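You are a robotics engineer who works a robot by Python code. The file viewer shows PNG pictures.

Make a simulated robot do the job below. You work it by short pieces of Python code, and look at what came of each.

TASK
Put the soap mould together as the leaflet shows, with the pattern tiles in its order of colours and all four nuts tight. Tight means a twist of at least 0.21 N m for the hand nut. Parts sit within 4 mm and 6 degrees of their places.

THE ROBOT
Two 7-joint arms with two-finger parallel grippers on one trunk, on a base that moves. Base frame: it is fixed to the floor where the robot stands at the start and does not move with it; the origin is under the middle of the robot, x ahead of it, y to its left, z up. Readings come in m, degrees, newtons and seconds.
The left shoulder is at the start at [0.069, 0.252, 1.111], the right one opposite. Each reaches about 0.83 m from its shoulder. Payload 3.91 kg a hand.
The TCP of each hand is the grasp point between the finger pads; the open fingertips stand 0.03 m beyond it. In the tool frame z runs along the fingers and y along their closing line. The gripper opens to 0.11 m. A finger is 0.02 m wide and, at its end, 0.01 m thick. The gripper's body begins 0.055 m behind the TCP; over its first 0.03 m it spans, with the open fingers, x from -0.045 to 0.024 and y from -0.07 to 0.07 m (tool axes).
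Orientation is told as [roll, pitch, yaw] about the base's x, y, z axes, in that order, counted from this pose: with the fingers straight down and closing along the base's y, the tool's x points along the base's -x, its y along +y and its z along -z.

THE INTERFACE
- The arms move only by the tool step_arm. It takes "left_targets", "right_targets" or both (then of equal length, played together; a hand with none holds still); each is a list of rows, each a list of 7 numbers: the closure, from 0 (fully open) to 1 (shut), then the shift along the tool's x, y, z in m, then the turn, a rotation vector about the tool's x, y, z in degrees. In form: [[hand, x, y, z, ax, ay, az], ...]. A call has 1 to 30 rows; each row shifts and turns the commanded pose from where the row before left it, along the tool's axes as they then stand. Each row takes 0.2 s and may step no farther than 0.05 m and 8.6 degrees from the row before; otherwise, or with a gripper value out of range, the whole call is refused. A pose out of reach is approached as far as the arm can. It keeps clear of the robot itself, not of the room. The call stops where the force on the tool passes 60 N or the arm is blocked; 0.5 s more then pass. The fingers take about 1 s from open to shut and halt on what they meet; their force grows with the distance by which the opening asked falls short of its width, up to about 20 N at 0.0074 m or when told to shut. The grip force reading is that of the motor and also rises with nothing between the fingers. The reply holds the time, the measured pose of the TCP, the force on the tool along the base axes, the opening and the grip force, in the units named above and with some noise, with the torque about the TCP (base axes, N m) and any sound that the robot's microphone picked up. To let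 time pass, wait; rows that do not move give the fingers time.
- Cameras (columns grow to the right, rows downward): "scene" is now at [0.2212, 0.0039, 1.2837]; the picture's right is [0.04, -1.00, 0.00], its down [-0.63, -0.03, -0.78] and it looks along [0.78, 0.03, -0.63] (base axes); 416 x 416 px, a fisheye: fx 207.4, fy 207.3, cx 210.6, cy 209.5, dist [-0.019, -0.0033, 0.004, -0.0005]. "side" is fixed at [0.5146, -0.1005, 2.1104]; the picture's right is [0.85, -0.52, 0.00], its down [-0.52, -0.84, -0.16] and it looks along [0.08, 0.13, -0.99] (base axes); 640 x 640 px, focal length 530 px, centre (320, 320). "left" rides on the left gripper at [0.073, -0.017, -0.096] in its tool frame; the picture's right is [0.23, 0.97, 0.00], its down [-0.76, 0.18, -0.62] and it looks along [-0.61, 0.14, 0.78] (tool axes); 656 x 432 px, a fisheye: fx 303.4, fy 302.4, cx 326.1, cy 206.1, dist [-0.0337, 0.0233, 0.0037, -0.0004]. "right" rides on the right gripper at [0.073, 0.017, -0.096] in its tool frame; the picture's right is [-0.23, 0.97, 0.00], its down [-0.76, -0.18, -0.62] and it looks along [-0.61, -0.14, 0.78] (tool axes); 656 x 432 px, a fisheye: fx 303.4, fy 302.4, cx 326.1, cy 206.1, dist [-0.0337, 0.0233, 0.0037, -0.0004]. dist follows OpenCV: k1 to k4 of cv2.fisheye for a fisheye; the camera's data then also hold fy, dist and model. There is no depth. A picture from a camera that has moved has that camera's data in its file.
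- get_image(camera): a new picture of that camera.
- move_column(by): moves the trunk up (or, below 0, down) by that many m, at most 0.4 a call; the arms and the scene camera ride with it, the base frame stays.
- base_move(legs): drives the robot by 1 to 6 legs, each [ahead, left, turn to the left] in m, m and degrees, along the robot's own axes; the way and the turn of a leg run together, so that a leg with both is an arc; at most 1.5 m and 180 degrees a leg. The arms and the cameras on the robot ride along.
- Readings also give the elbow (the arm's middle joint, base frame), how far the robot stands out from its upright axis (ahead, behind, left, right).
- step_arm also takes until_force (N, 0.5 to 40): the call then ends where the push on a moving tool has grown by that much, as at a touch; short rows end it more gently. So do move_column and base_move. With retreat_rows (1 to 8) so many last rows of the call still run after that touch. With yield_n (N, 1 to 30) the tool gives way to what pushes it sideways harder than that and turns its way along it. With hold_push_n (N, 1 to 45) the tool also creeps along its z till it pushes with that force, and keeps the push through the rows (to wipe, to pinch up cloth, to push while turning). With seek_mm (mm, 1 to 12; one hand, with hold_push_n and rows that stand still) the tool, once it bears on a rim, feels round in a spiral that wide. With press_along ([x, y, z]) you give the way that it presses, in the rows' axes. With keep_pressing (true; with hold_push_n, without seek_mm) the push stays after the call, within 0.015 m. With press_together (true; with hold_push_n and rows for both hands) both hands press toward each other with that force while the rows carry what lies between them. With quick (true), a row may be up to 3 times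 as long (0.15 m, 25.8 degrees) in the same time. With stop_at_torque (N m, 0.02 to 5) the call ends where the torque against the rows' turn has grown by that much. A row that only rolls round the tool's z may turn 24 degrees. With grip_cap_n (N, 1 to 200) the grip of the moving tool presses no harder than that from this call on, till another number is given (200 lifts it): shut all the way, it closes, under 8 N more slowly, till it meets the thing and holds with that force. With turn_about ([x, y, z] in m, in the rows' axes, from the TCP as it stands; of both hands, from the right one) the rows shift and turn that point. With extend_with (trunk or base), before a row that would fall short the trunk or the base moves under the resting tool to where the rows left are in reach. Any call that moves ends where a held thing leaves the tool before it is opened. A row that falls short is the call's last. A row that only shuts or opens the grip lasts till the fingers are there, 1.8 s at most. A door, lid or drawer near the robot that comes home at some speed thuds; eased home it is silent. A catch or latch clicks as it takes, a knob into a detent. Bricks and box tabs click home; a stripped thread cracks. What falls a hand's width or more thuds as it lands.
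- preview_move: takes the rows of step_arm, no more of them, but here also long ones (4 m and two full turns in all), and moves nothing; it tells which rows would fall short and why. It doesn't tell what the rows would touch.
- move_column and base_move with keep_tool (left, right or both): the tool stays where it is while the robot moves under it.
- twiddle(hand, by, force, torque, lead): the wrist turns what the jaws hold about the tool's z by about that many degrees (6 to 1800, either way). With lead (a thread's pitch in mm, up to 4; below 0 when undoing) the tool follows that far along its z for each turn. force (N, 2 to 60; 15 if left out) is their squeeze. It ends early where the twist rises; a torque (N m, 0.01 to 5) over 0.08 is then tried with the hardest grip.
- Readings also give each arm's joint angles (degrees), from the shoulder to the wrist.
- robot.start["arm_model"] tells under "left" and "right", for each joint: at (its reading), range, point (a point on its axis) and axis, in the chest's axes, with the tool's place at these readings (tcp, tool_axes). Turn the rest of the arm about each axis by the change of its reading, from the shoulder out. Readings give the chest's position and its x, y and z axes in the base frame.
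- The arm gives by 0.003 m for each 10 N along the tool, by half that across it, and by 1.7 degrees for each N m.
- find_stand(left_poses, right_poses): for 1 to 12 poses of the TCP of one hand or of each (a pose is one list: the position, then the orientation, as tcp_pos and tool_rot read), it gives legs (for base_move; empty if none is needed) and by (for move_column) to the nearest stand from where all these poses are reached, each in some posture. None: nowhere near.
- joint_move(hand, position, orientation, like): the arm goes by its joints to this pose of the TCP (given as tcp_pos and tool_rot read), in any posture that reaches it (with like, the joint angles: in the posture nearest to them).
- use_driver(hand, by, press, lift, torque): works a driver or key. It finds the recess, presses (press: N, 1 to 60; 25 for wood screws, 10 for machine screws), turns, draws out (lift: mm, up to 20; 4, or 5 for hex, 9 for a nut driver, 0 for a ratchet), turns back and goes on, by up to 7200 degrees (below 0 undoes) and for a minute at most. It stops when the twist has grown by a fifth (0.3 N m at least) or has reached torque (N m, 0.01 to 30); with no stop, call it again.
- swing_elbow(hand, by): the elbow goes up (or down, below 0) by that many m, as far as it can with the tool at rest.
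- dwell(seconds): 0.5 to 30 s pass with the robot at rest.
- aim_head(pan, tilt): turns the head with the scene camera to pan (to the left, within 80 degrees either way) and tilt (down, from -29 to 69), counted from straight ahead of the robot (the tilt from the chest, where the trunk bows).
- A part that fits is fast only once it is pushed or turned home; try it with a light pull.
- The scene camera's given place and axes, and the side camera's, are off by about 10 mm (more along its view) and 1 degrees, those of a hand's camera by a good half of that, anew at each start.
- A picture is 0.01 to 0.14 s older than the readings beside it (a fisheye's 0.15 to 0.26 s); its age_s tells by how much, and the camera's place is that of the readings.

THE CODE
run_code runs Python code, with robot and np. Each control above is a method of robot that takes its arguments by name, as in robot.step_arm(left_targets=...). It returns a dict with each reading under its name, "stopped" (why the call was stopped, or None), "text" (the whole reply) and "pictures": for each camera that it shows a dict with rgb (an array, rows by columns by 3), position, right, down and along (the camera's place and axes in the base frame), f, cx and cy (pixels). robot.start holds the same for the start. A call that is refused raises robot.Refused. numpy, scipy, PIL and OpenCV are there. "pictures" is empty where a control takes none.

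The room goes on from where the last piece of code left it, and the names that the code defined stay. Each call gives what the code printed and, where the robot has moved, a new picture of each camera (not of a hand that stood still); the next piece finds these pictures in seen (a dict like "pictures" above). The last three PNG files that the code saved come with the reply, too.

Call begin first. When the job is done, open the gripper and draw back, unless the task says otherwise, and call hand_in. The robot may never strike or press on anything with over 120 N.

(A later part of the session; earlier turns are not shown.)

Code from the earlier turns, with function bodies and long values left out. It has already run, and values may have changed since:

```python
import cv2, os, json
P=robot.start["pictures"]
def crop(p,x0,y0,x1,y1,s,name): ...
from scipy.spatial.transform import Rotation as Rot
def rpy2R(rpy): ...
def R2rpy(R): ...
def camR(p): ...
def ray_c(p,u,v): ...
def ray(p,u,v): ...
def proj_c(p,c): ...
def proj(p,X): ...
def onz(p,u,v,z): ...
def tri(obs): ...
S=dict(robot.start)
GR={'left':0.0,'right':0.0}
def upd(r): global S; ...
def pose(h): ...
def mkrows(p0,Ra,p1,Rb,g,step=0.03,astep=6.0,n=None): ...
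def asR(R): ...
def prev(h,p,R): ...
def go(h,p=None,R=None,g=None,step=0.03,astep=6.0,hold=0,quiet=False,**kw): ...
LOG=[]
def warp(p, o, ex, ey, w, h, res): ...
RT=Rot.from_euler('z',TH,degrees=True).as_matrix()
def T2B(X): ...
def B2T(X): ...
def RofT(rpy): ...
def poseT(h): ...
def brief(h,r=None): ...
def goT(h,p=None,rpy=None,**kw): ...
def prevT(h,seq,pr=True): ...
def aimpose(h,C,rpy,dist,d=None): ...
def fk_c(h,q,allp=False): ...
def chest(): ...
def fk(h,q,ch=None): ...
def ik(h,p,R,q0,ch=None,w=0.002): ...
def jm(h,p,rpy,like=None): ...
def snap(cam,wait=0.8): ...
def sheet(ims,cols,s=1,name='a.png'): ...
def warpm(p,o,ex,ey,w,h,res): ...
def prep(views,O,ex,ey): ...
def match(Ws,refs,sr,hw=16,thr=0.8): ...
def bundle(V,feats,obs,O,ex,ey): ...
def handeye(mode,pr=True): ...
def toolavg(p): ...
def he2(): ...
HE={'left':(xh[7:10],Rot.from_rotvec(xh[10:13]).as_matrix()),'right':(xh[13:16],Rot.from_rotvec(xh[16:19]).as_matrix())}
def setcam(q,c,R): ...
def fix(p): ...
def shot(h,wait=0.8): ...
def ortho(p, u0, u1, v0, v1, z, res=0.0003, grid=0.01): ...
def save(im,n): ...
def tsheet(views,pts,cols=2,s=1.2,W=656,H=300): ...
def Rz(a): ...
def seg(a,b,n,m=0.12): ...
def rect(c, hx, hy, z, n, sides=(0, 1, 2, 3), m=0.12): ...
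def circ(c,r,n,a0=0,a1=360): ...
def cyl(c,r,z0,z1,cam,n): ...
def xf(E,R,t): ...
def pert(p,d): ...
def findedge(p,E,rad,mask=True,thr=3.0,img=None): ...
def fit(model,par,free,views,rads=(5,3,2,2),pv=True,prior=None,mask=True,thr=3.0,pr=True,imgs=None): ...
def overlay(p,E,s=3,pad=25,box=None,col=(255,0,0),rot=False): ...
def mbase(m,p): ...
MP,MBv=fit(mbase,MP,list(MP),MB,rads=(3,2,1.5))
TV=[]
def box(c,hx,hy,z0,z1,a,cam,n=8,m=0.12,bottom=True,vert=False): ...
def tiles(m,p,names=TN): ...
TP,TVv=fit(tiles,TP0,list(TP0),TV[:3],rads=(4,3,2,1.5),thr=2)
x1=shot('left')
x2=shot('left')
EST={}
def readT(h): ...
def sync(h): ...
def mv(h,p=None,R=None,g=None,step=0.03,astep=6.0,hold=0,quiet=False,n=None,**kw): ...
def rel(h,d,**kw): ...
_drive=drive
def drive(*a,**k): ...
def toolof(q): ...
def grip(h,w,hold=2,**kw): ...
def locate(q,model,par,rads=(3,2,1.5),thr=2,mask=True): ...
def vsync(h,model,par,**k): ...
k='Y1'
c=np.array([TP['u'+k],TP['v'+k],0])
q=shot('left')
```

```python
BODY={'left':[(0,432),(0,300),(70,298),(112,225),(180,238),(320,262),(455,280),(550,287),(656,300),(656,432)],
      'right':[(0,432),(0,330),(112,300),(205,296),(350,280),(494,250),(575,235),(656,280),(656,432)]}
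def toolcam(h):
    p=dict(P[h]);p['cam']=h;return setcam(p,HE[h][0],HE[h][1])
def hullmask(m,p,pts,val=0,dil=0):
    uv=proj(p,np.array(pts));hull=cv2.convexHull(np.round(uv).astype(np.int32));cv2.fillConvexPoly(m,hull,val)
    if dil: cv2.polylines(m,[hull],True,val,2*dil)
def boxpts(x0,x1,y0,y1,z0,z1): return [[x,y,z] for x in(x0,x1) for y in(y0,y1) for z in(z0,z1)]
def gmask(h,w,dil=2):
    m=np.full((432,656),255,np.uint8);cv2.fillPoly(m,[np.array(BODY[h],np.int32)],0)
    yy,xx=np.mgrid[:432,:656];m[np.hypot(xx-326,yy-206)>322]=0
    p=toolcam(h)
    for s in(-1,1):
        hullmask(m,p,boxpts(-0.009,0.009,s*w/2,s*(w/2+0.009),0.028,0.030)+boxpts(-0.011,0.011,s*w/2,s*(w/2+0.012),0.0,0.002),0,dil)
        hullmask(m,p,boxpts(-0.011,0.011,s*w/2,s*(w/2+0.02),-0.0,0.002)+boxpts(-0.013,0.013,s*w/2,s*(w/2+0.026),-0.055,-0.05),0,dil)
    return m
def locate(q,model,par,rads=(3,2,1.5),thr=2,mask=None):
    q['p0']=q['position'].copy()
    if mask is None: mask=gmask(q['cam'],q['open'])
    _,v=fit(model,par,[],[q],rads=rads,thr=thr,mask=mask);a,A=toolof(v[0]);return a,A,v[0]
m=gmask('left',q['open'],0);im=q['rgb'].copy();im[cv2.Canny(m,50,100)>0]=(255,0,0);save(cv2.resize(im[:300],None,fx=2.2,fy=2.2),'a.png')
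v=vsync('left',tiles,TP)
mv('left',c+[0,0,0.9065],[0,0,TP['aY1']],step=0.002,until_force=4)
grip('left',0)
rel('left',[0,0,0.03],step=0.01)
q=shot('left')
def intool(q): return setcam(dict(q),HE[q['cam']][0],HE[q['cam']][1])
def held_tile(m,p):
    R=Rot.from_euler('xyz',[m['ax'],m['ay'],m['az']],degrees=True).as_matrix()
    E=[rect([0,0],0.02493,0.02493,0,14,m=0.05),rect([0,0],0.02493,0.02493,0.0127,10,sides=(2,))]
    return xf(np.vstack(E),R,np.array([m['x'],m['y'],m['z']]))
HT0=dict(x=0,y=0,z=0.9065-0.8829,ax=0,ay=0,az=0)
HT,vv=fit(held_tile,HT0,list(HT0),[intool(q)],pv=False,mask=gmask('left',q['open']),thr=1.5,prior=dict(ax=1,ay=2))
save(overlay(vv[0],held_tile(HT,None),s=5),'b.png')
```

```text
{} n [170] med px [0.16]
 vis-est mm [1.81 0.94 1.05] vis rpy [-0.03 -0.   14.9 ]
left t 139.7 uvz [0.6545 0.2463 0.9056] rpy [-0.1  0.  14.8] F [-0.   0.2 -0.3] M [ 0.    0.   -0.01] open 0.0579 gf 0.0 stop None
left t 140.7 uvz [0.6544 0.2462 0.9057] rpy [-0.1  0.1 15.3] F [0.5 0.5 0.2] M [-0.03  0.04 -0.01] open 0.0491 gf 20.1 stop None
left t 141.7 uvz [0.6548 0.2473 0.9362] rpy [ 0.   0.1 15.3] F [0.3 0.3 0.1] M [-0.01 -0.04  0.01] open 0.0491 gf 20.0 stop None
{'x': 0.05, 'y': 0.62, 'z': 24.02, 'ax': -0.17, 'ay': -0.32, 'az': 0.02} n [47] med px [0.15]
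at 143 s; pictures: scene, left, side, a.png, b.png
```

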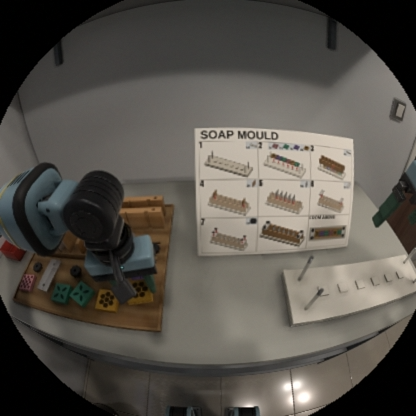

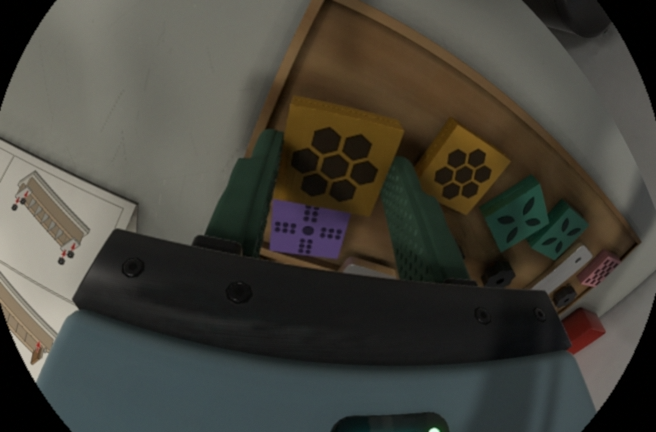

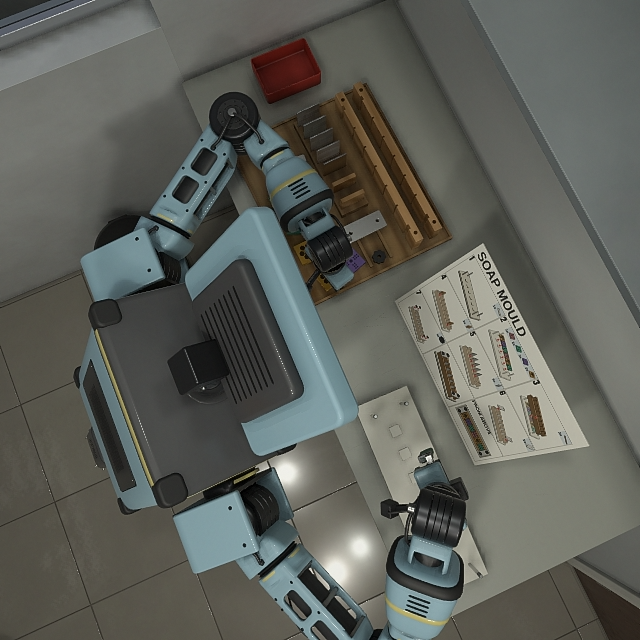

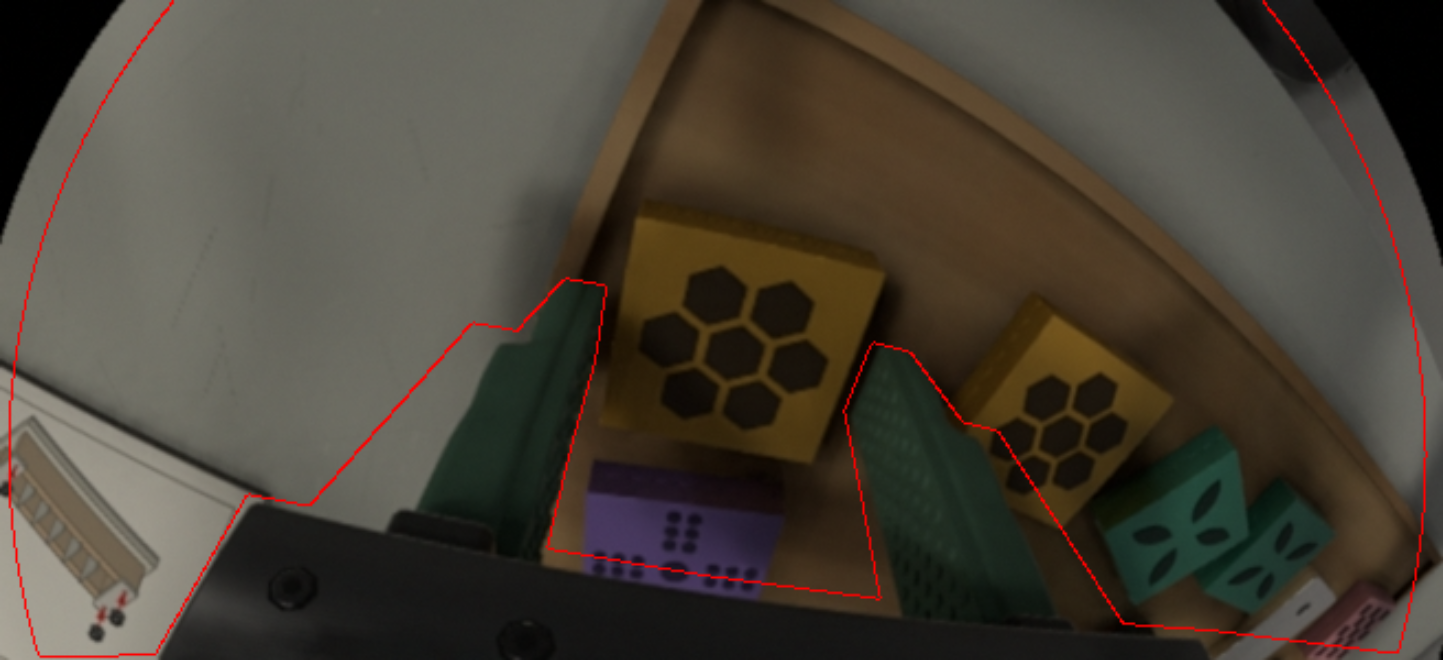

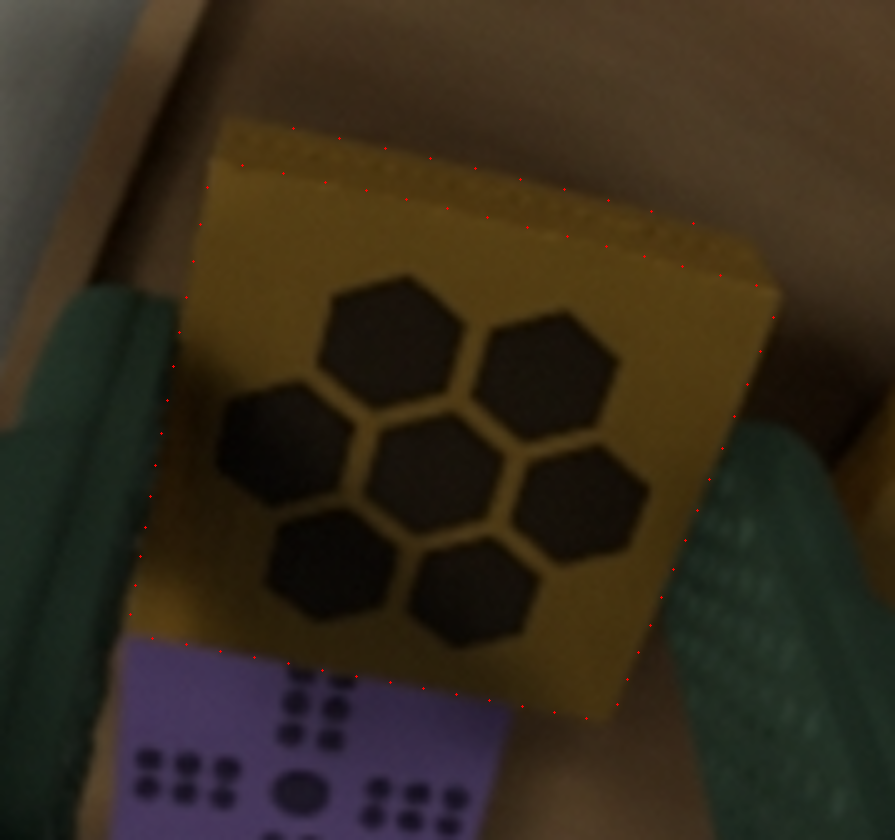

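```python
HE['left']=(HE['left'][0]+np.array([0,-0.0006,0]),HE['left'][1]);HT['y']-=0.0006
TV=[fix(LOG[q['id']]) for q in TV]
for q in TV:q['p0']=q['position'].copy()
TP,TVv=fit(tiles,TP,list(TP),TV[:3],rads=(2,1.5),thr=2)
def MX(x,y,z=0): return Rz(MP['a'])@np.array([x,y,z])+[MP['u'],MP['v'],MP['z']]
def peg(i,z=0): return MX(0,(2.5-i)*MP['pitch'],z)
mv('left',[0.68,0.25,1.06],[0,0,0]);mv('left',[0.70,0.25,1.06],[0,0,-90],astep=8)
drive(0.20,-0.30)
print(S['left_joint angles'])
def heldpose(m):
    return np.array([m['x'],m['y'],m['z']]),Rot.from_euler('xyz',[m['ax'],m['ay'],m['az']],degrees=True).as_matrix()
def toolfor(X,Rpart,m):
    # tool pose that puts the held part's origin at X with axes Rpart
    t,Rh=heldpose(m);R=Rpart@Rh.T;return X-R@t,R
p_,R_=toolfor(peg(0,0.0127+0.03),rpy2R([0,0,-90+MP['a']]),HT)
mv('left',[p_[0],p_[1],1.04],R_);mv('left',p_,R_,step=0.02)
q=shot('left')
save(overlay(q,mbase(MP,q),s=2.2,box=(0,0,656,300)),'a.png')
```

```text
{'s': 49.87, 'z': 882.9, 'z0': 870.23, 'uY1': 655.54, 'vY1': 246.21, 'aY1': 15.02, 'uPU': 721.91, 'vPU': 264.64, 'aPU': 19.03, 'uG1': 639.67, 'vG1': 403.05, 'aG1': -22.16, 'uPK': 627.74, 'vPK': 615.15, 'aPK': 9.54, 'uY2': 635.34, 'vY2': 328.37, 'aY2': 3.29, 'uG2': 627.49, 'vG2': 467.38, 'aG2': 3.34} n [208, 180, 170] med px [0.11, 0.08, 0.08]
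 view shifts mm [[0.1, 0.1, 0.2], [-0.4, -0.2, 0.2], [0.3, 0.1, -0.4]]
left t 144.0 uvz [0.6791 0.2496 1.0588] rpy [ 0.1 -0.1  0.3] F [0.9 0.6 0.4] M [ 0.01  0.   -0.03] open 0.0491 gf 19.9 stop None
left t 146.8 uvz [0.6988 0.25   1.0588] rpy [  0.    0.2 -89.7] F [ 0.8  0.  -1.1] M [ 0.   -0.02  0.01] open 0.0491 gf 20.0 stop None
base uv [ 0.2035 -0.3003] -7.7 stop None t 151.0
[130.5, 37.0, -80.5, 109.3, 104.6, -102.3, -15.0]
left t 151.7 uvz [ 0.6551 -0.1399  1.0403] rpy [ -0.4   0.5 -90.9] F [0.3 0.  0.2] M [-0.    0.03 -0.01] open 0.0491 gf 19.2 stop None
left t 153.1 uvz [ 0.6548 -0.1411  0.9533] rpy [ -0.4   0.5 -90.9] F [-0.6  0.1 -0.7] M [-0.    0.03 -0.01] open 0.0491 gf 20.2 stop None
at 154 s; pictures: scene, right, left, side, a.png
```

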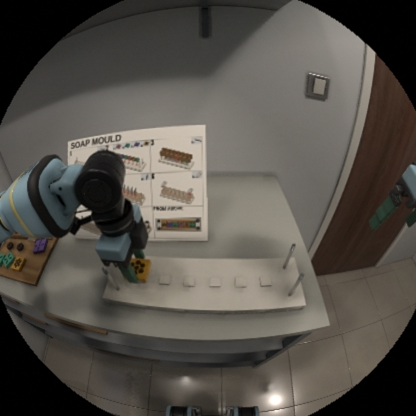

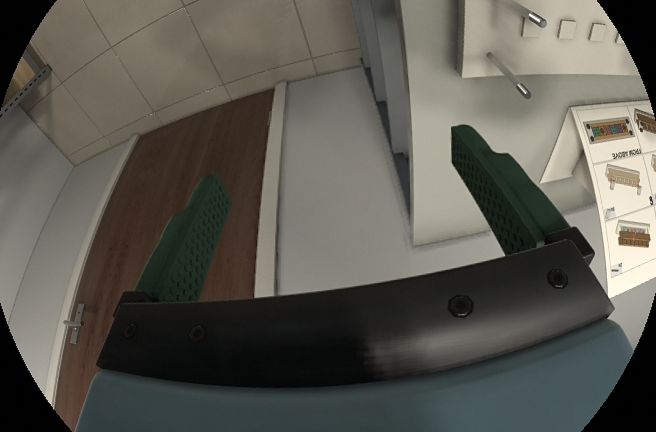

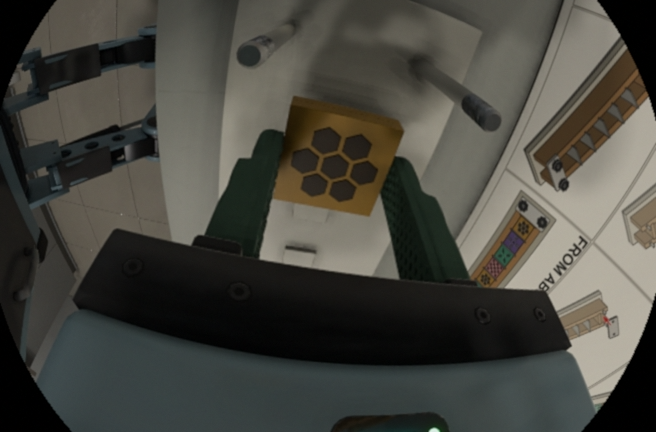

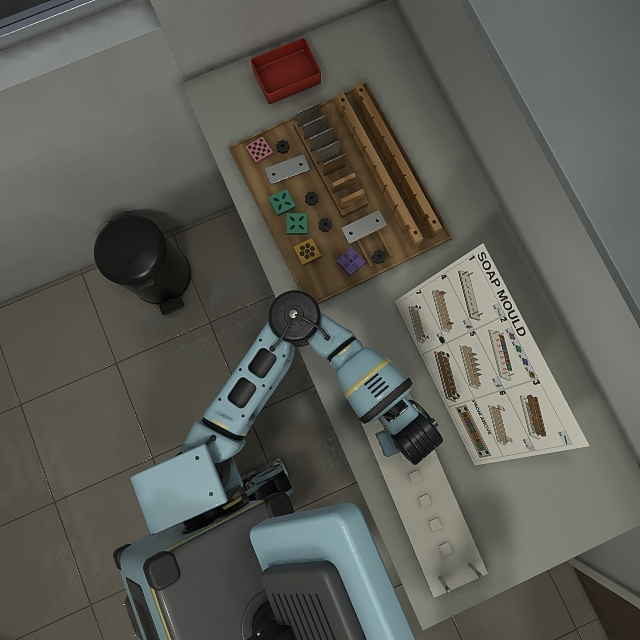

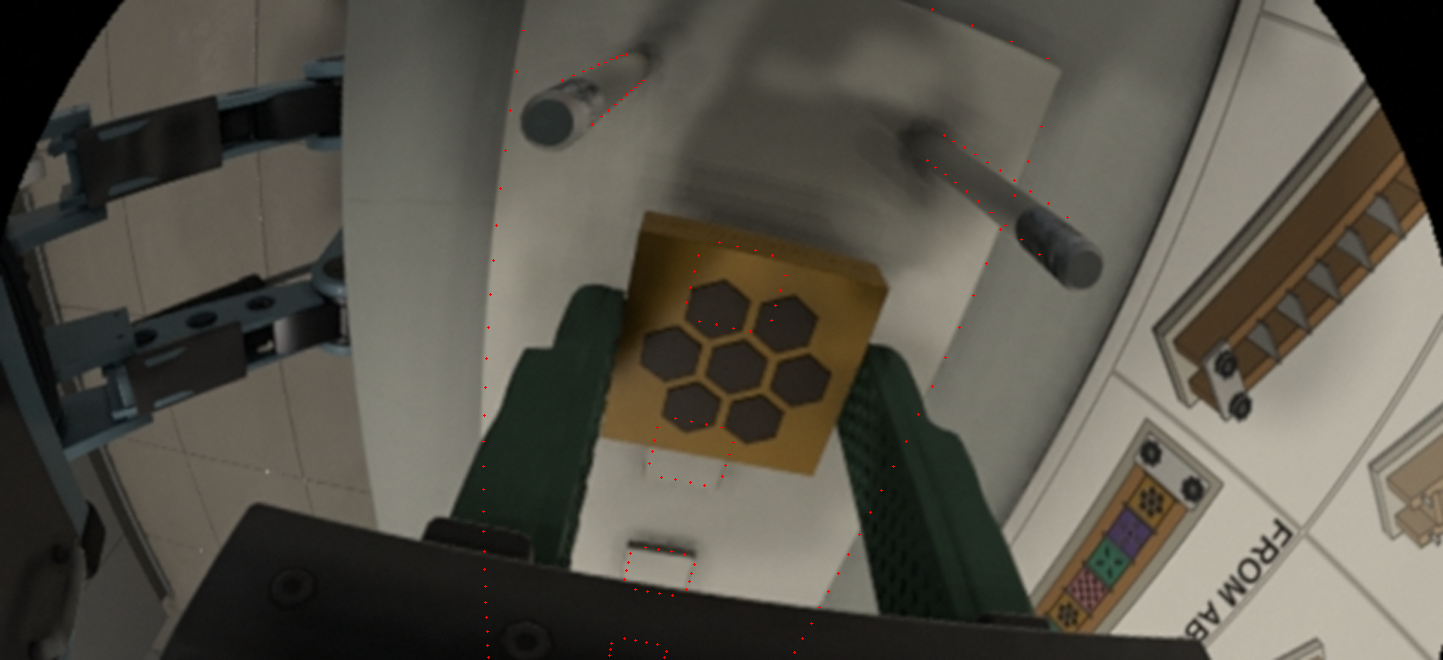

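```python
def mbase2(m,p,pegs=range(6),rodz=(0.008,0.06)):
    R=Rz(m['a']);t=np.array([m['u'],m['v'],m['z']]);cam=R.T@(p['position']-t)
    E=[rect([0,0],m['W']/2,m['L']/2,0,(100,30),m=0.02)]
    for i in pegs: E.append(rect([0,(2.5-i)*m['pitch']],m['peg']/2,m['peg']/2,m['ph'],6,m=0.15))
    for sx in(-1,1):
        for sy in(-1,1):
            c=[sx*m['rx'],sy*m['ry']]
            if rodz: E.append(cyl(c,m['rr'],*rodz,cam,10))
            E.append(cyl(c,m['rr2'],m['rh']-0.011,m['rh']-0.003,cam,4))
            a=np.degrees(np.arctan2(MP['ry']*sy-p['k0'][1],MP['rx']*sx-p['k0'][0])) if 'k0' in p else np.degrees(np.arctan2(c[1]-cam[1],c[0]-cam[0]))
            E.append(circ([*c,m['rh']],m['rt'],10,a-80,a+96))
    return xf(np.vstack(E),R,t)
MP.update(rh=0.082,rt=0.0035,rr2=0.004)
def tilemask(q,m,h=0.0127,s=0.025):
    M=gmask(q['cam'],q['open']);t,Rh=heldpose(m)
    hullmask(M,toolcam(q['cam']),np.array(boxpts(-s,s,-s,s,0,h))@Rh.T+t,0,3);return M
MPx,vv=fit(mbase2,MP,['rh','rt','rr2'],MBv+[q],rads=(3,2,1.5),mask=[True]*6+[tilemask(q,HT)],thr=2)
MP.update({k:MPx[k] for k in('rh','rt','rr2')})
v=vsync('left',mbase2,MP,mask=tilemask(q,HT))
save(overlay(v,mbase2(MP,v),s=2.2,box=(0,0,656,300)),'a.png')
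HT2,_=fit(held_tile,HT,list(HT),[intool(v)],pv=False,mask=gmask('left',q['open']),thr=1.5,prior=dict(ax=1,ay=2))
HT=HT2
p_,R_=toolfor(peg(0,0.0127+0.0075),rpy2R([0,0,-90+MP['a']]),HT)
mv('left',p_,R_,step=0.008)
v=vsync('left',mbase2,MP,mask=tilemask(q,HT))
save(overlay(v,mbase2(MP,v),s=2.2,box=(0,0,656,300)),'b.png')
print((EST['left'][0]-p_)*1000)
```

```text
{'rh': 83.17, 'rt': 3.5, 'rr2': 3.85} n [523, 482, 374, 451, 488, 510, 145] med px [0.12, 0.09, 0.1, 0.12, 0.11, 0.13, 0.21]
 view shifts mm [[-0.0, -0.0, -0.1], [0.0, -0.1, 0.0], [-0.0, 0.0, -0.0], [0.2, -0.1, 0.1], [-0.1, 0.0, 0.0], [-0.1, -0.1, 0.1], [0.5, 0.7, -0.3]]
{} n [145] med px [0.2]
 vis-est mm [ 0.46 -0.34 -0.2 ] vis rpy [ -0.36   0.63 -90.8 ]
{'x': -0.29, 'y': 0.03, 'z': 24.09, 'ax': 0.05, 'ay': 0.21, 'az': 0.2} n [47] med px [0.09]
left t 155.6 uvz [ 0.6548 -0.1397  0.9315] rpy [  0.   -0.4 -90.8] F [-0.5 -0.4 -0.5] M [ 0.   -0.03 -0.05] open 0.0491 gf 19.6 stop None
{} n [137] med px [0.22]
 vis-est mm [ 0.05 -0.5  -0.2 ] vis rpy [  0.13  -0.36 -90.79]
[ 0.0477 -0.5026 -0.2032]
at 156 s; pictures: scene, left, side, a.png, b.png
```

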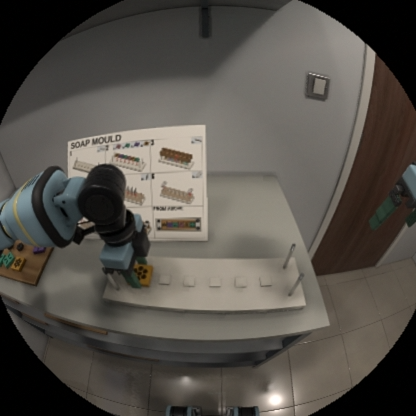

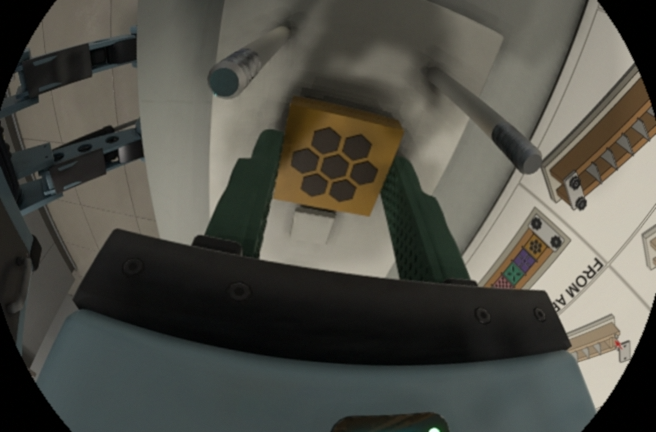

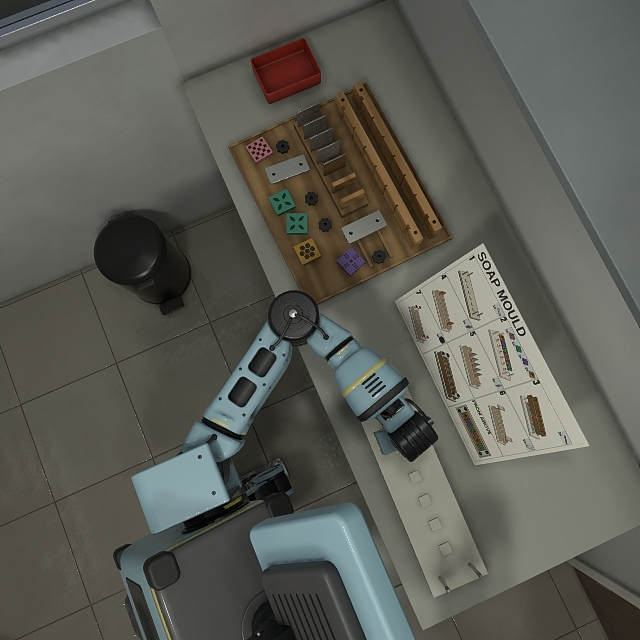

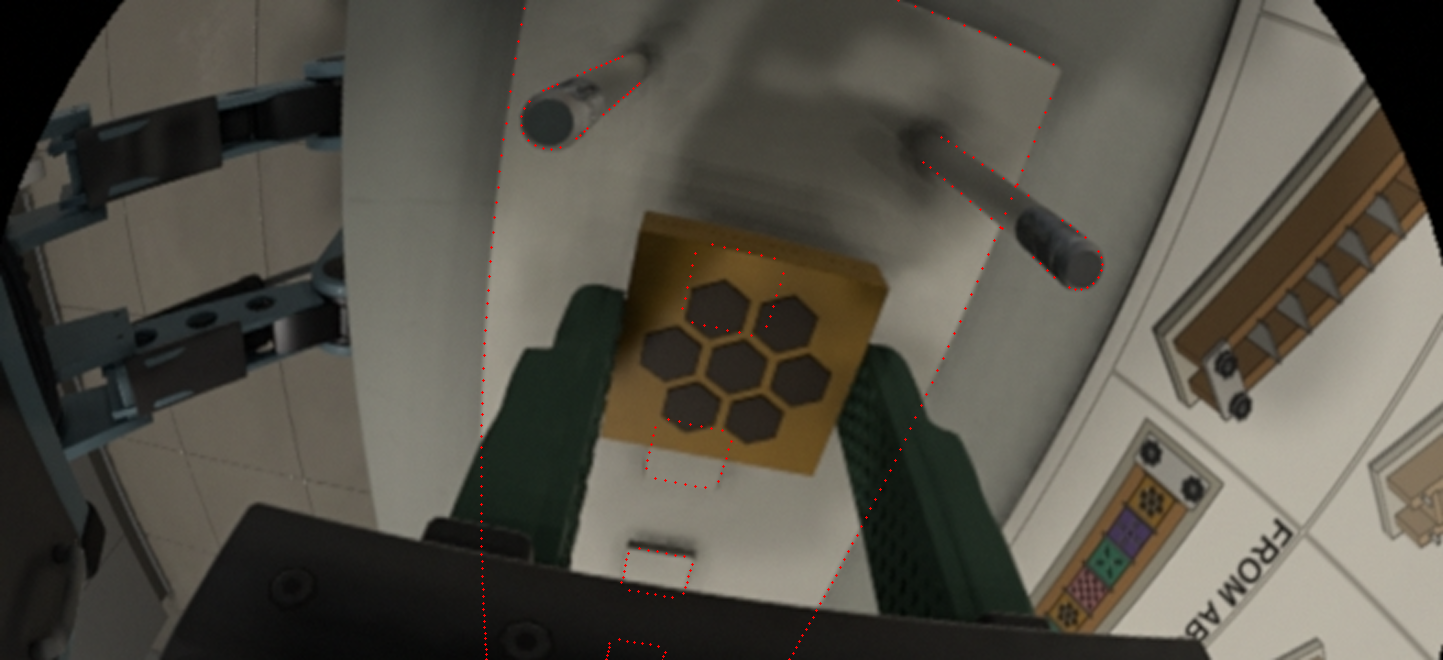

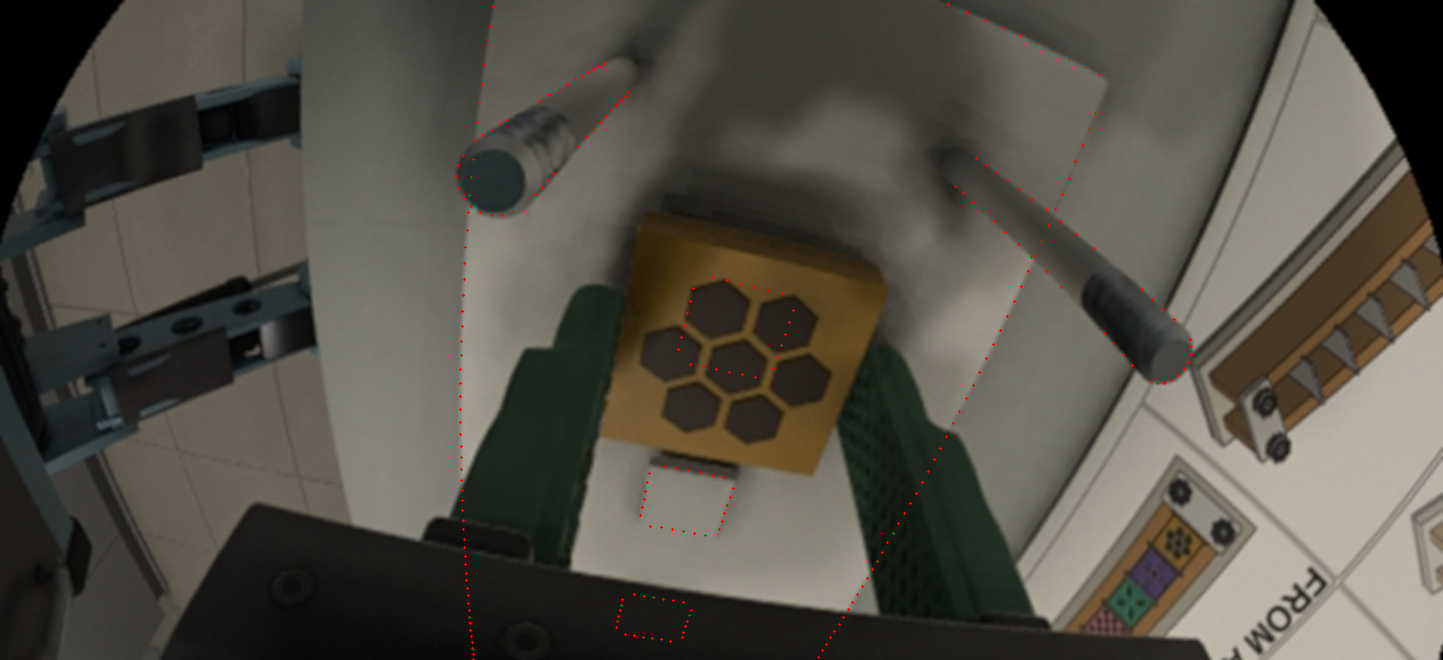

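```python
pz,Rz_=toolfor(peg(0,0.0127),rpy2R([0,0,-90+MP['a']]),HT)
mv('left',p_,R_,quiet=True)
r=mv('left',pz-[0,0,0.002],Rz_,step=0.001,until_force=4)
print(r['text'].split('\n')[0:3],'seat z',pz)
v=vsync('left',mbase2,MP,mask=tilemask(q,HT));brief('left');print((EST['left'][0]-pz)*1000)
HT2,_=fit(held_tile,HT,list(HT),[intool(v)],pv=False,mask=gmask('left',q['open']),thr=1.5,prior=dict(ax=1,ay=2))
```

```text
left t 159.7 uvz [ 0.6539 -0.1389  0.9252] rpy [  0.1  -0.4 -90.8] F [ 0.2 -0.9  0. ] M [ 0.04  0.02 -0.04] open 0.0491 gf 20.0 stop stopped in row 10 (left hand): the force on the tool changed by as much as was asked; the commanded pose now lies on the row's line, as far along as the tool got
['clock: 159.7', 'left_tcp_pos: [0.6274, -0.2307, 0.9252]', 'left_tool_rot: [0.1, -0.4, -99.0]'] seat z [ 0.6543 -0.1389  0.9236]
{} n [137] med px [0.22]
 vis-est mm [ 0.36  0.21 -0.87] vis rpy [  0.13  -0.35 -90.77]
left t 160.5 uvz [ 0.654  -0.1388  0.9252] rpy [  0.1  -0.4 -90.8] F [0.5 0.4 0.6] M [0.01 0.   0.01] open 0.0491 gf 20.5 stop None
[-0.0611  0.2669  0.7134]
{'x': 0.13, 'y': -0.18, 'z': 23.44, 'ax': 0.01, 'ay': 0.49, 'az': 0.15} n [47] med px [0.1]
at 160 s; pictures: scene, left, side
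```

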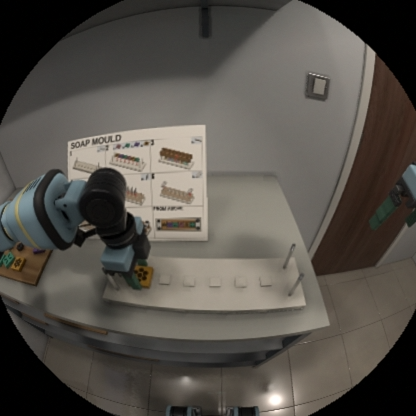

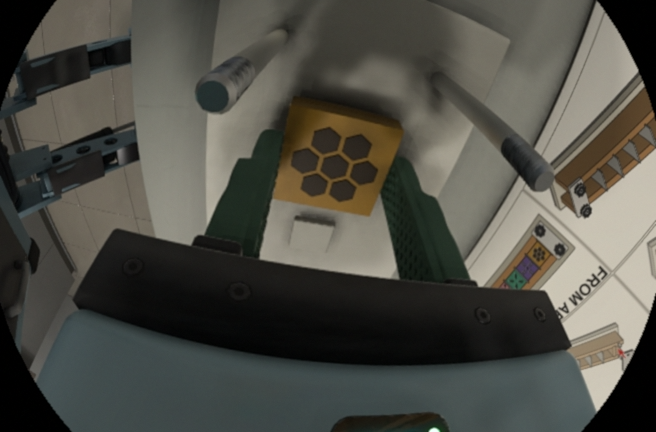

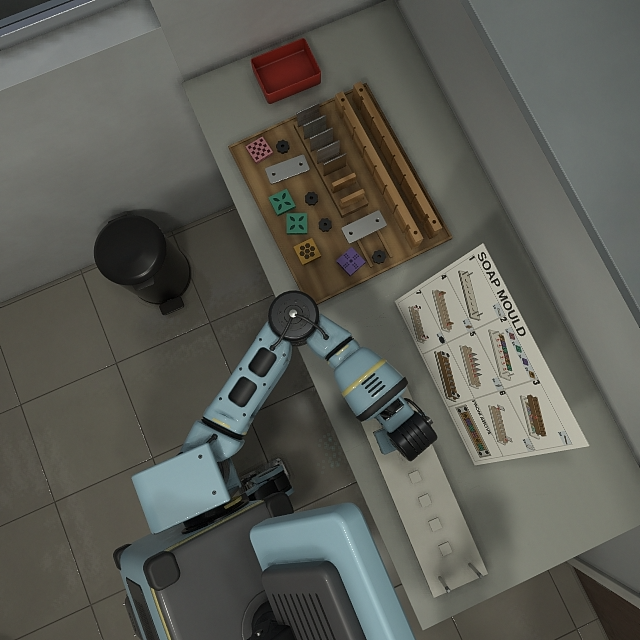

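```python
grip('left',0.06)
rel('left',[0,0,0.04],step=0.015)
q=shot('left')
def placed_tile(m,p):
    E=[rect([0,0],0.02493,0.02493,m['z'],12,m=0.06)]
    return xf(np.vstack(E),Rz(MP['a']+m['a']),MX(m['x'],m['y']))
def check_tile(q,i):
    M=gmask(q['cam'],q['open'])
    M2=M.copy()
    for j in range(i+1): hullmask(M2,q,np.array(boxpts(-0.025,0.025,-0.025,0.025,0,0.014))@Rz(MP['a']).T+peg(j),0,3)
    a,A,v=locate(q,mbase2,MP,mask=M2)
    y0=(2.5-i)*MP['pitch'];m=dict(x=0,y=y0,z=0.014,a=0)
    m,_=fit(placed_tile,m,list(m),[v],pv=False,mask=M,thr=1.5,rads=(3,2,1.5),pr=False)
    print('tile',i,'dx %.2f dy %.2f top %.2f yaw %.2f'%(m['x']*1e3,(m['y']-y0)*1e3,m['z']*1e3,m['a']))
    return v,m
v,m=check_tile(q,0)
save(overlay(v,np.vstack([mbase2(MP,v),placed_tile(m,v)]),s=2.2,box=(0,0,656,300)),'a.png')
```

```text
left t 161.4 uvz [ 0.6539 -0.1389  0.9252] rpy [  0.1  -0.4 -90.8] F [-0.4  0.5 -0.2] M [-0.01 -0.01  0.02] open 0.06 gf 0.2 stop None
left t 162.4 uvz [ 0.6544 -0.1387  0.9637] rpy [  0.1  -0.4 -90.8] F [ 0.2  0.3 -0.5] M [0.01 0.01 0.02] open 0.06 gf 0.1 stop None
{} n [172] med px [0.2]
tile 0 dx -0.08 dy 0.43 top 13.67 yaw -0.13
at 163 s; pictures: scene, left, side, a.png
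```

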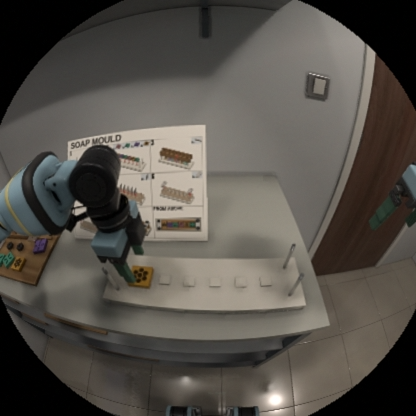

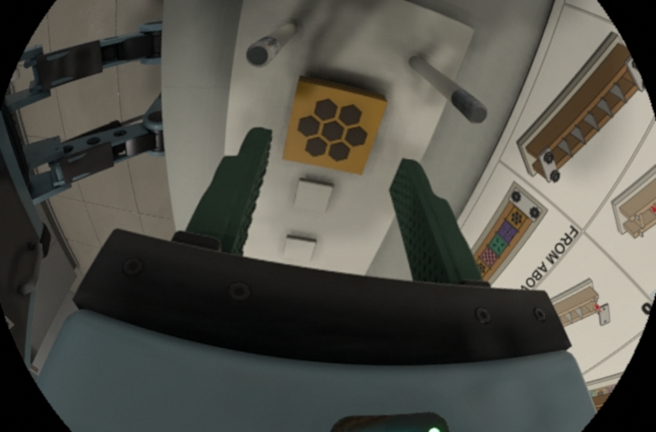

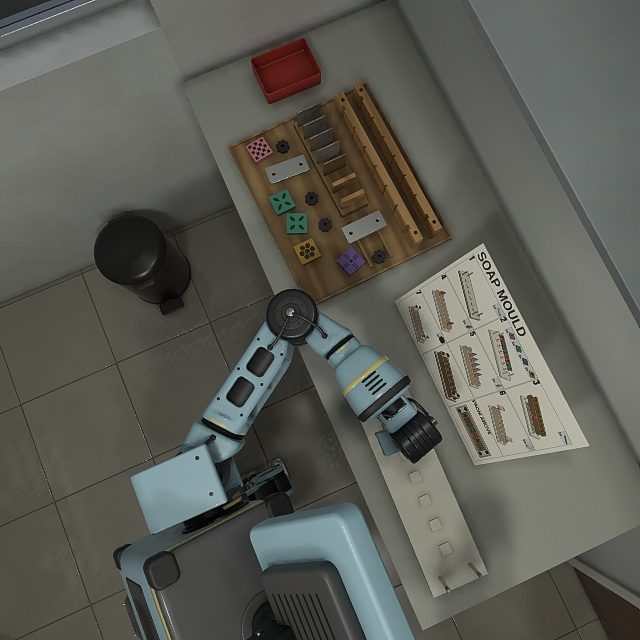

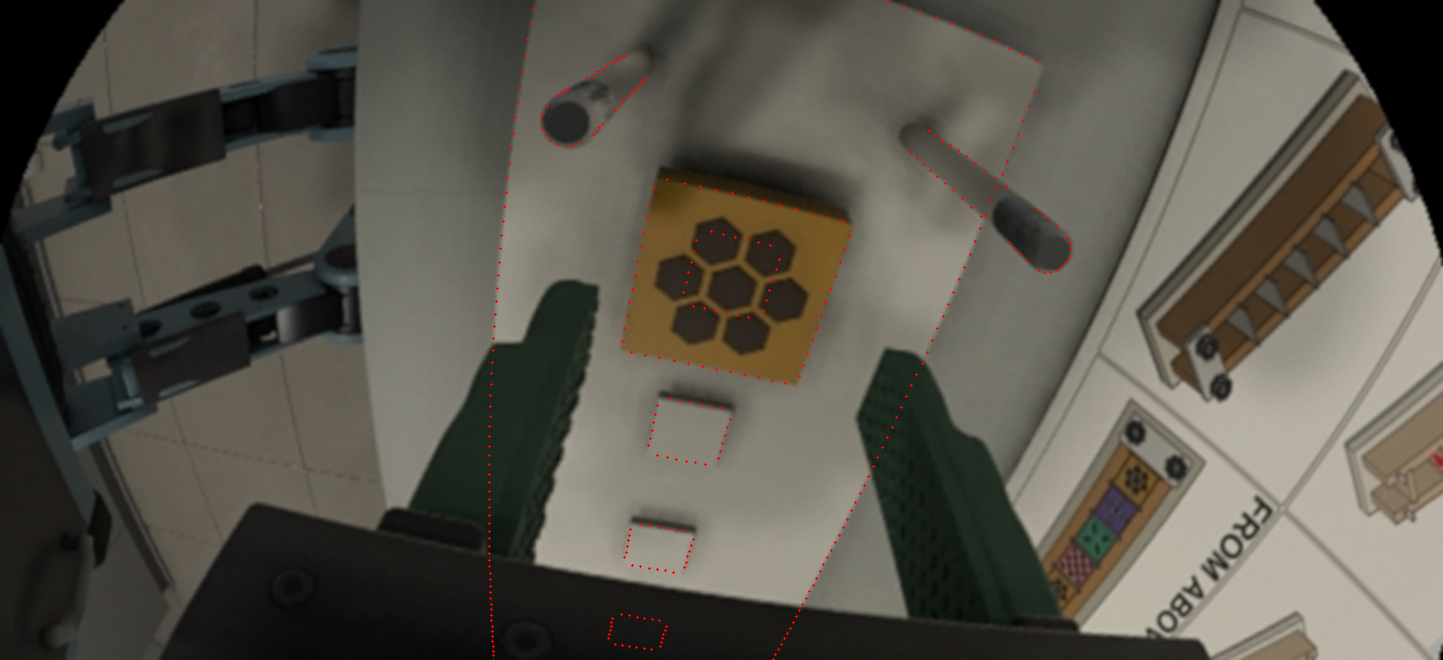

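```python
LEFTT=['PU','G1','PK','Y2','G2']
def tiles_left(m,p): return tiles(m,p,LEFTT)
def up(h,z=1.06,step=0.03):
    p=EST[h][0].copy() if h in EST else readT(h)[0];p[2]=max(z,p[2]);return mv(h,p,step=step,quiet=True)
def basepos():
    x,y,h=S['robot x, y, heading'];return B2T([x,y,0])
def fit_held_tile(q,m0):
    m=dict(m0);m['ax']=m['ay']=0
    m,vv=fit(held_tile,m,['x','y','z','az','ay'],[intool(q)],pv=False,mask=gmask('left',q['open']),thr=1.5,prior=dict(ay=0.15));return m
def held_tile(m,p):
    R=Rot.from_euler('xyz',[m['ax'],m['ay'],m['az']],degrees=True).as_matrix()
    E=[rect([0,0],0.02493,0.02493,0,14,m=0.05),rect([0,0],0.02493,0.02493,0.0135,10,sides=(2,))]
    return xf(np.vstack(E),R,np.array([m['x'],m['y'],m['z']]))
def pick_tile(k,dyaw,w=0.058,zg=0.904):
    global HT
    c=np.array([TP['u'+k],TP['v'+k],0]);yaw=TP['a'+k]+dyaw
    mv('left',c+[0,0,1.03],[0,0,yaw],g=1-w/0.11,astep=8,quiet=True)
    mv('left',c+[0,0,0.928],step=0.025,quiet=True)
    v=vsync('left',tiles_left,TP)
    save(overlay(v,tiles_left(TP,v),s=1.5,box=(0,0,656,300)),'a.png')
    assert np.linalg.norm(EST['left'][0][:2]-c[:2])<0.004
    mv('left',c+[0,0,0.920],[0,0,yaw],quiet=True)
    r=mv('left',c+[0,0,zg],step=0.004,until_force=4)
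    assert not r['stopped']
    r=grip('left',0);assert abs(r['left_opening']-0.0491)<0.001
    rel('left',[0,0,0.03],step=0.01,quiet=True)
    LEFTT.remove(k)
    q=shot('left');HT=fit_held_tile(q,dict(x=0,y=0,z=zg-0.8829,ax=0,ay=0,az=0))
    save(overlay(intool(q),held_tile(HT,None),s=3),'b.png')
def mould_mask(q,ntiles,M=None):
    M=gmask(q['cam'],q['open']) if M is None else M
    for j in range(ntiles): hullmask(M,q,np.array(boxpts(-0.025,0.025,-0.025,0.025,0,0.014))@Rz(MP['a']).T+peg(j),0,3)
    return M
def vs_mould(h,i,m):
    q=shot(h);a,A,v=locate(q,mbase2,MP,mask=mould_mask(q,i,tilemask(q,m)))
    print(' vis-est mm',np.round((a-EST[h][0])*1000,2),'vis-read',np.round((a-q['tp'])*1000,2),'vis rpy',np.round(R2rpy(A),2));EST[h]=(a,A);return v
def place_tile(i):
    global HT
    up('left',1.06);b=basepos()
    mv('left',[b[0]+0.455,b[1]+0.17,1.06],[0,0,-90],astep=8,quiet=True)
    drive(0.20,peg(i)[1]-0.17)
    Rp=rpy2R([0,0,-90+MP['a']])
    p_,R_=toolfor(peg(i,0.0138+0.025),Rp,HT)
    mv('left',[p_[0],p_[1],1.04],R_,quiet=True);mv('left',p_,R_,step=0.02,quiet=True)
    v=vs_mould('left',i,HT);HT=fit_held_tile(v,HT)
    p_,R_=toolfor(peg(i,0.0138+0.0075),Rp,HT)
    mv('left',p_,R_,step=0.008,quiet=True)
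    v=vs_mould('left',i,HT)
    save(overlay(v,mbase2(MP,v),s=1.5,box=(0,0,656,300)),'a.png')
    mv('left',p_,R_,quiet=True)
    pz,_=toolfor(peg(i,0.0138),Rp,HT)
    r=mv('left',pz-[0,0,0.003],R_,step=0.001,until_force=4)
    v=vs_mould('left',i,HT);d=(EST['left'][0]-pz)*1000;print('from seat mm',d)
    if abs(d[2])>1.5 or not r['stopped']: print('NOT SEATED');return False
    grip('left',0.06);rel('left',[0,0,0.04],step=0.015,quiet=True)
    v,m=check_tile(shot('left'),i)
    save(overlay(v,placed_tile(m,v),s=1.5,box=(0,0,656,300)),'b.png');return True
def to_tray(u,v,yaw=-45):
    up('left',1.06);b=basepos()
    mv('left',[b[0]+0.455,b[1]+0.2,1.06],[0,0,yaw],astep=8,quiet=True)
    return drive(u,v)
to_tray(0.24,0.07,0)
pick_tile('PU',0)
```

```text
base uv [0.2401 0.0673] -8.2 stop None t 171.1
{} n [171] med px [0.13]
 vis-est mm [ 0.41 -0.13  0.55] vis rpy [-0.15 -0.1  18.89]
left t 176.0 uvz [0.7215 0.2649 0.9035] rpy [-0.  -0.1 18.9] F [ 0.  -0.3 -0.2] M [-0.01 -0.02 -0.01] open 0.0576 gf 0.1 stop None
left t 177.0 uvz [0.7215 0.2648 0.9036] rpy [-0.  -0.1 18.9] F [-0.1  0.3  0.4] M [0.05 0.02 0.  ] open 0.0491 gf 20.1 stop None
{'x': 0.15, 'y': -0.07, 'z': 22.07, 'az': -0.13, 'ay': -0.08} n [47] med px [0.2]
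at 179 s; pictures: scene, right, left, side, a.png, b.png
```

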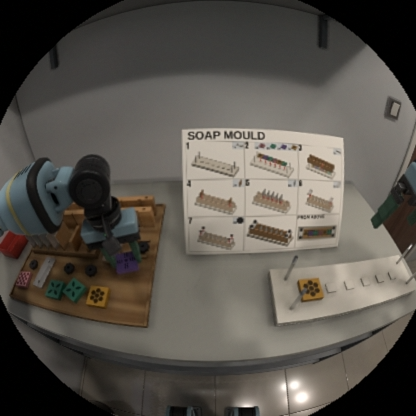

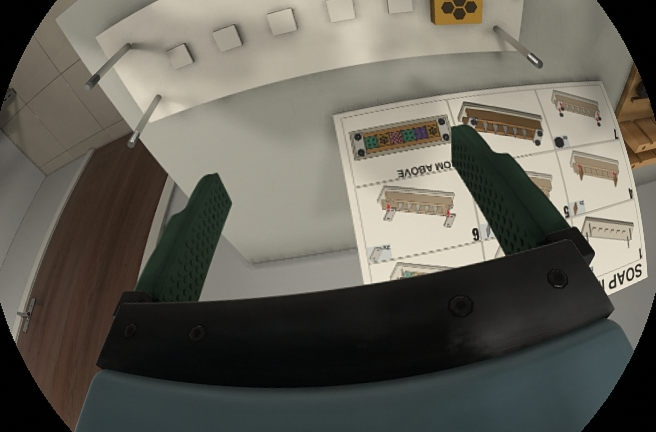

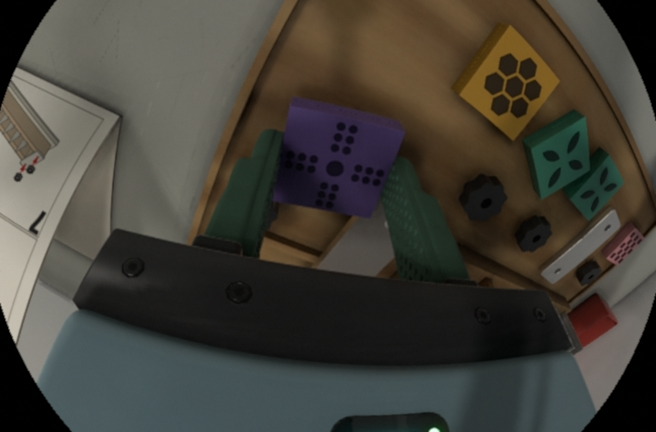

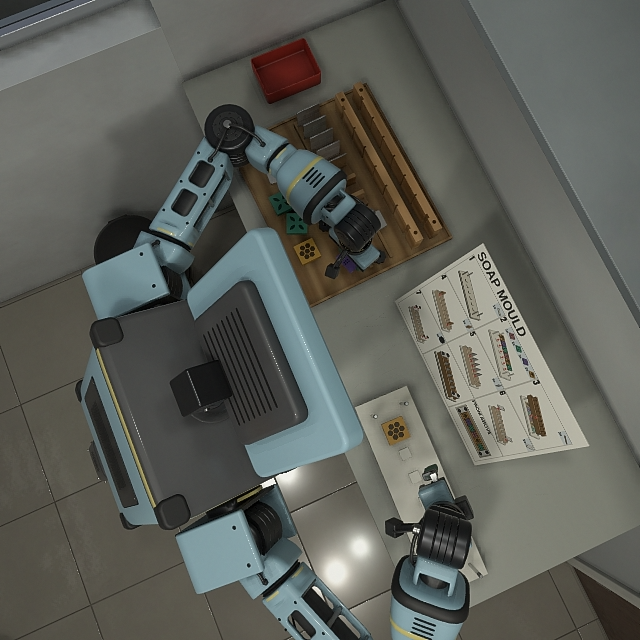

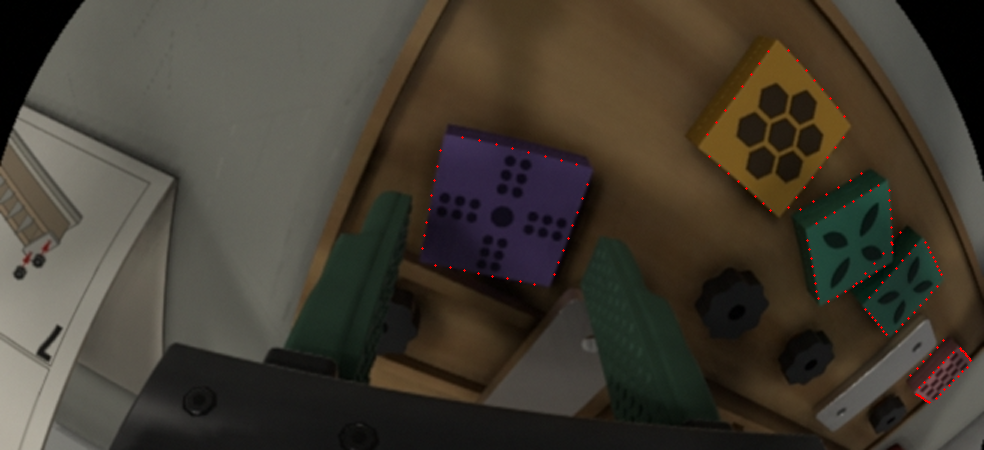

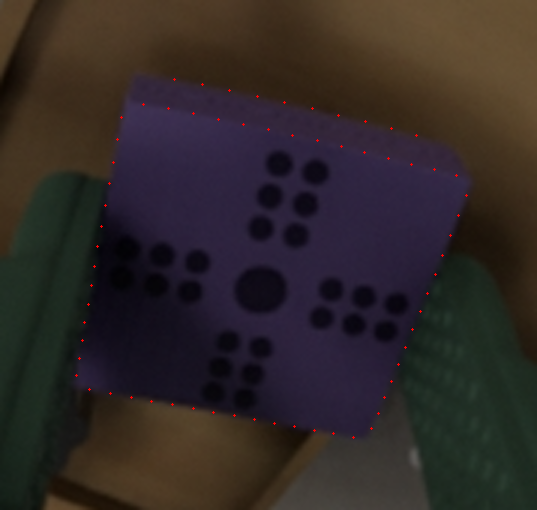

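```python
place_tile(1)
```

```text
base uv [ 0.201  -0.3622] -8.1 stop None t 188.4
{} n [68] med px [0.19]
 vis-est mm [ 1.15 -0.08 -1.41] vis-read [ 0.18  0.27 -0.16] vis rpy [ -0.01  -0.02 -90.89]
{'x': 0.01, 'y': -0.05, 'z': 22.3, 'az': 0.14, 'ay': -0.01} n [47] med px [0.15]
{} n [67] med px [0.16]
 vis-est mm [-0.69  1.19  0.06] vis-read [ 0.13  0.21 -0.14] vis rpy [ -0.02  -0.06 -90.89]
left t 196.1 uvz [ 0.6526 -0.1947  0.9221] rpy [  0.1   0.3 -90.9] F [ 0.5 -0.4  0.6] M [-0.02 -0.02 -0.01] open 0.0491 gf 20.2 stop stopped in row 11 (left hand): the force on the tool changed by as much as was asked; the commanded pose now lies on the row's line, as far along as the tool got
{} n [66] med px [0.14]
 vis-est mm [0.77 0.29 0.44] vis-read [0.27 0.28 0.36] vis rpy [ -0.05   0.3  -90.93]
from seat mm [-0.1463 -0.5125 -0.3838]
left t 197.8 uvz [ 0.6527 -0.1947  0.9221] rpy [  0.    0.3 -90.9] F [-0.4 -0.5  0.1] M [ 0.02 -0.02  0.02] open 0.0599 gf 0.0 stop None
{} n [101] med px [0.18]
tile 1 dx -0.17 dy -0.28 top 13.53 yaw -0.13
at 200 s; pictures: scene, right, left, side, a.png, b.png
```

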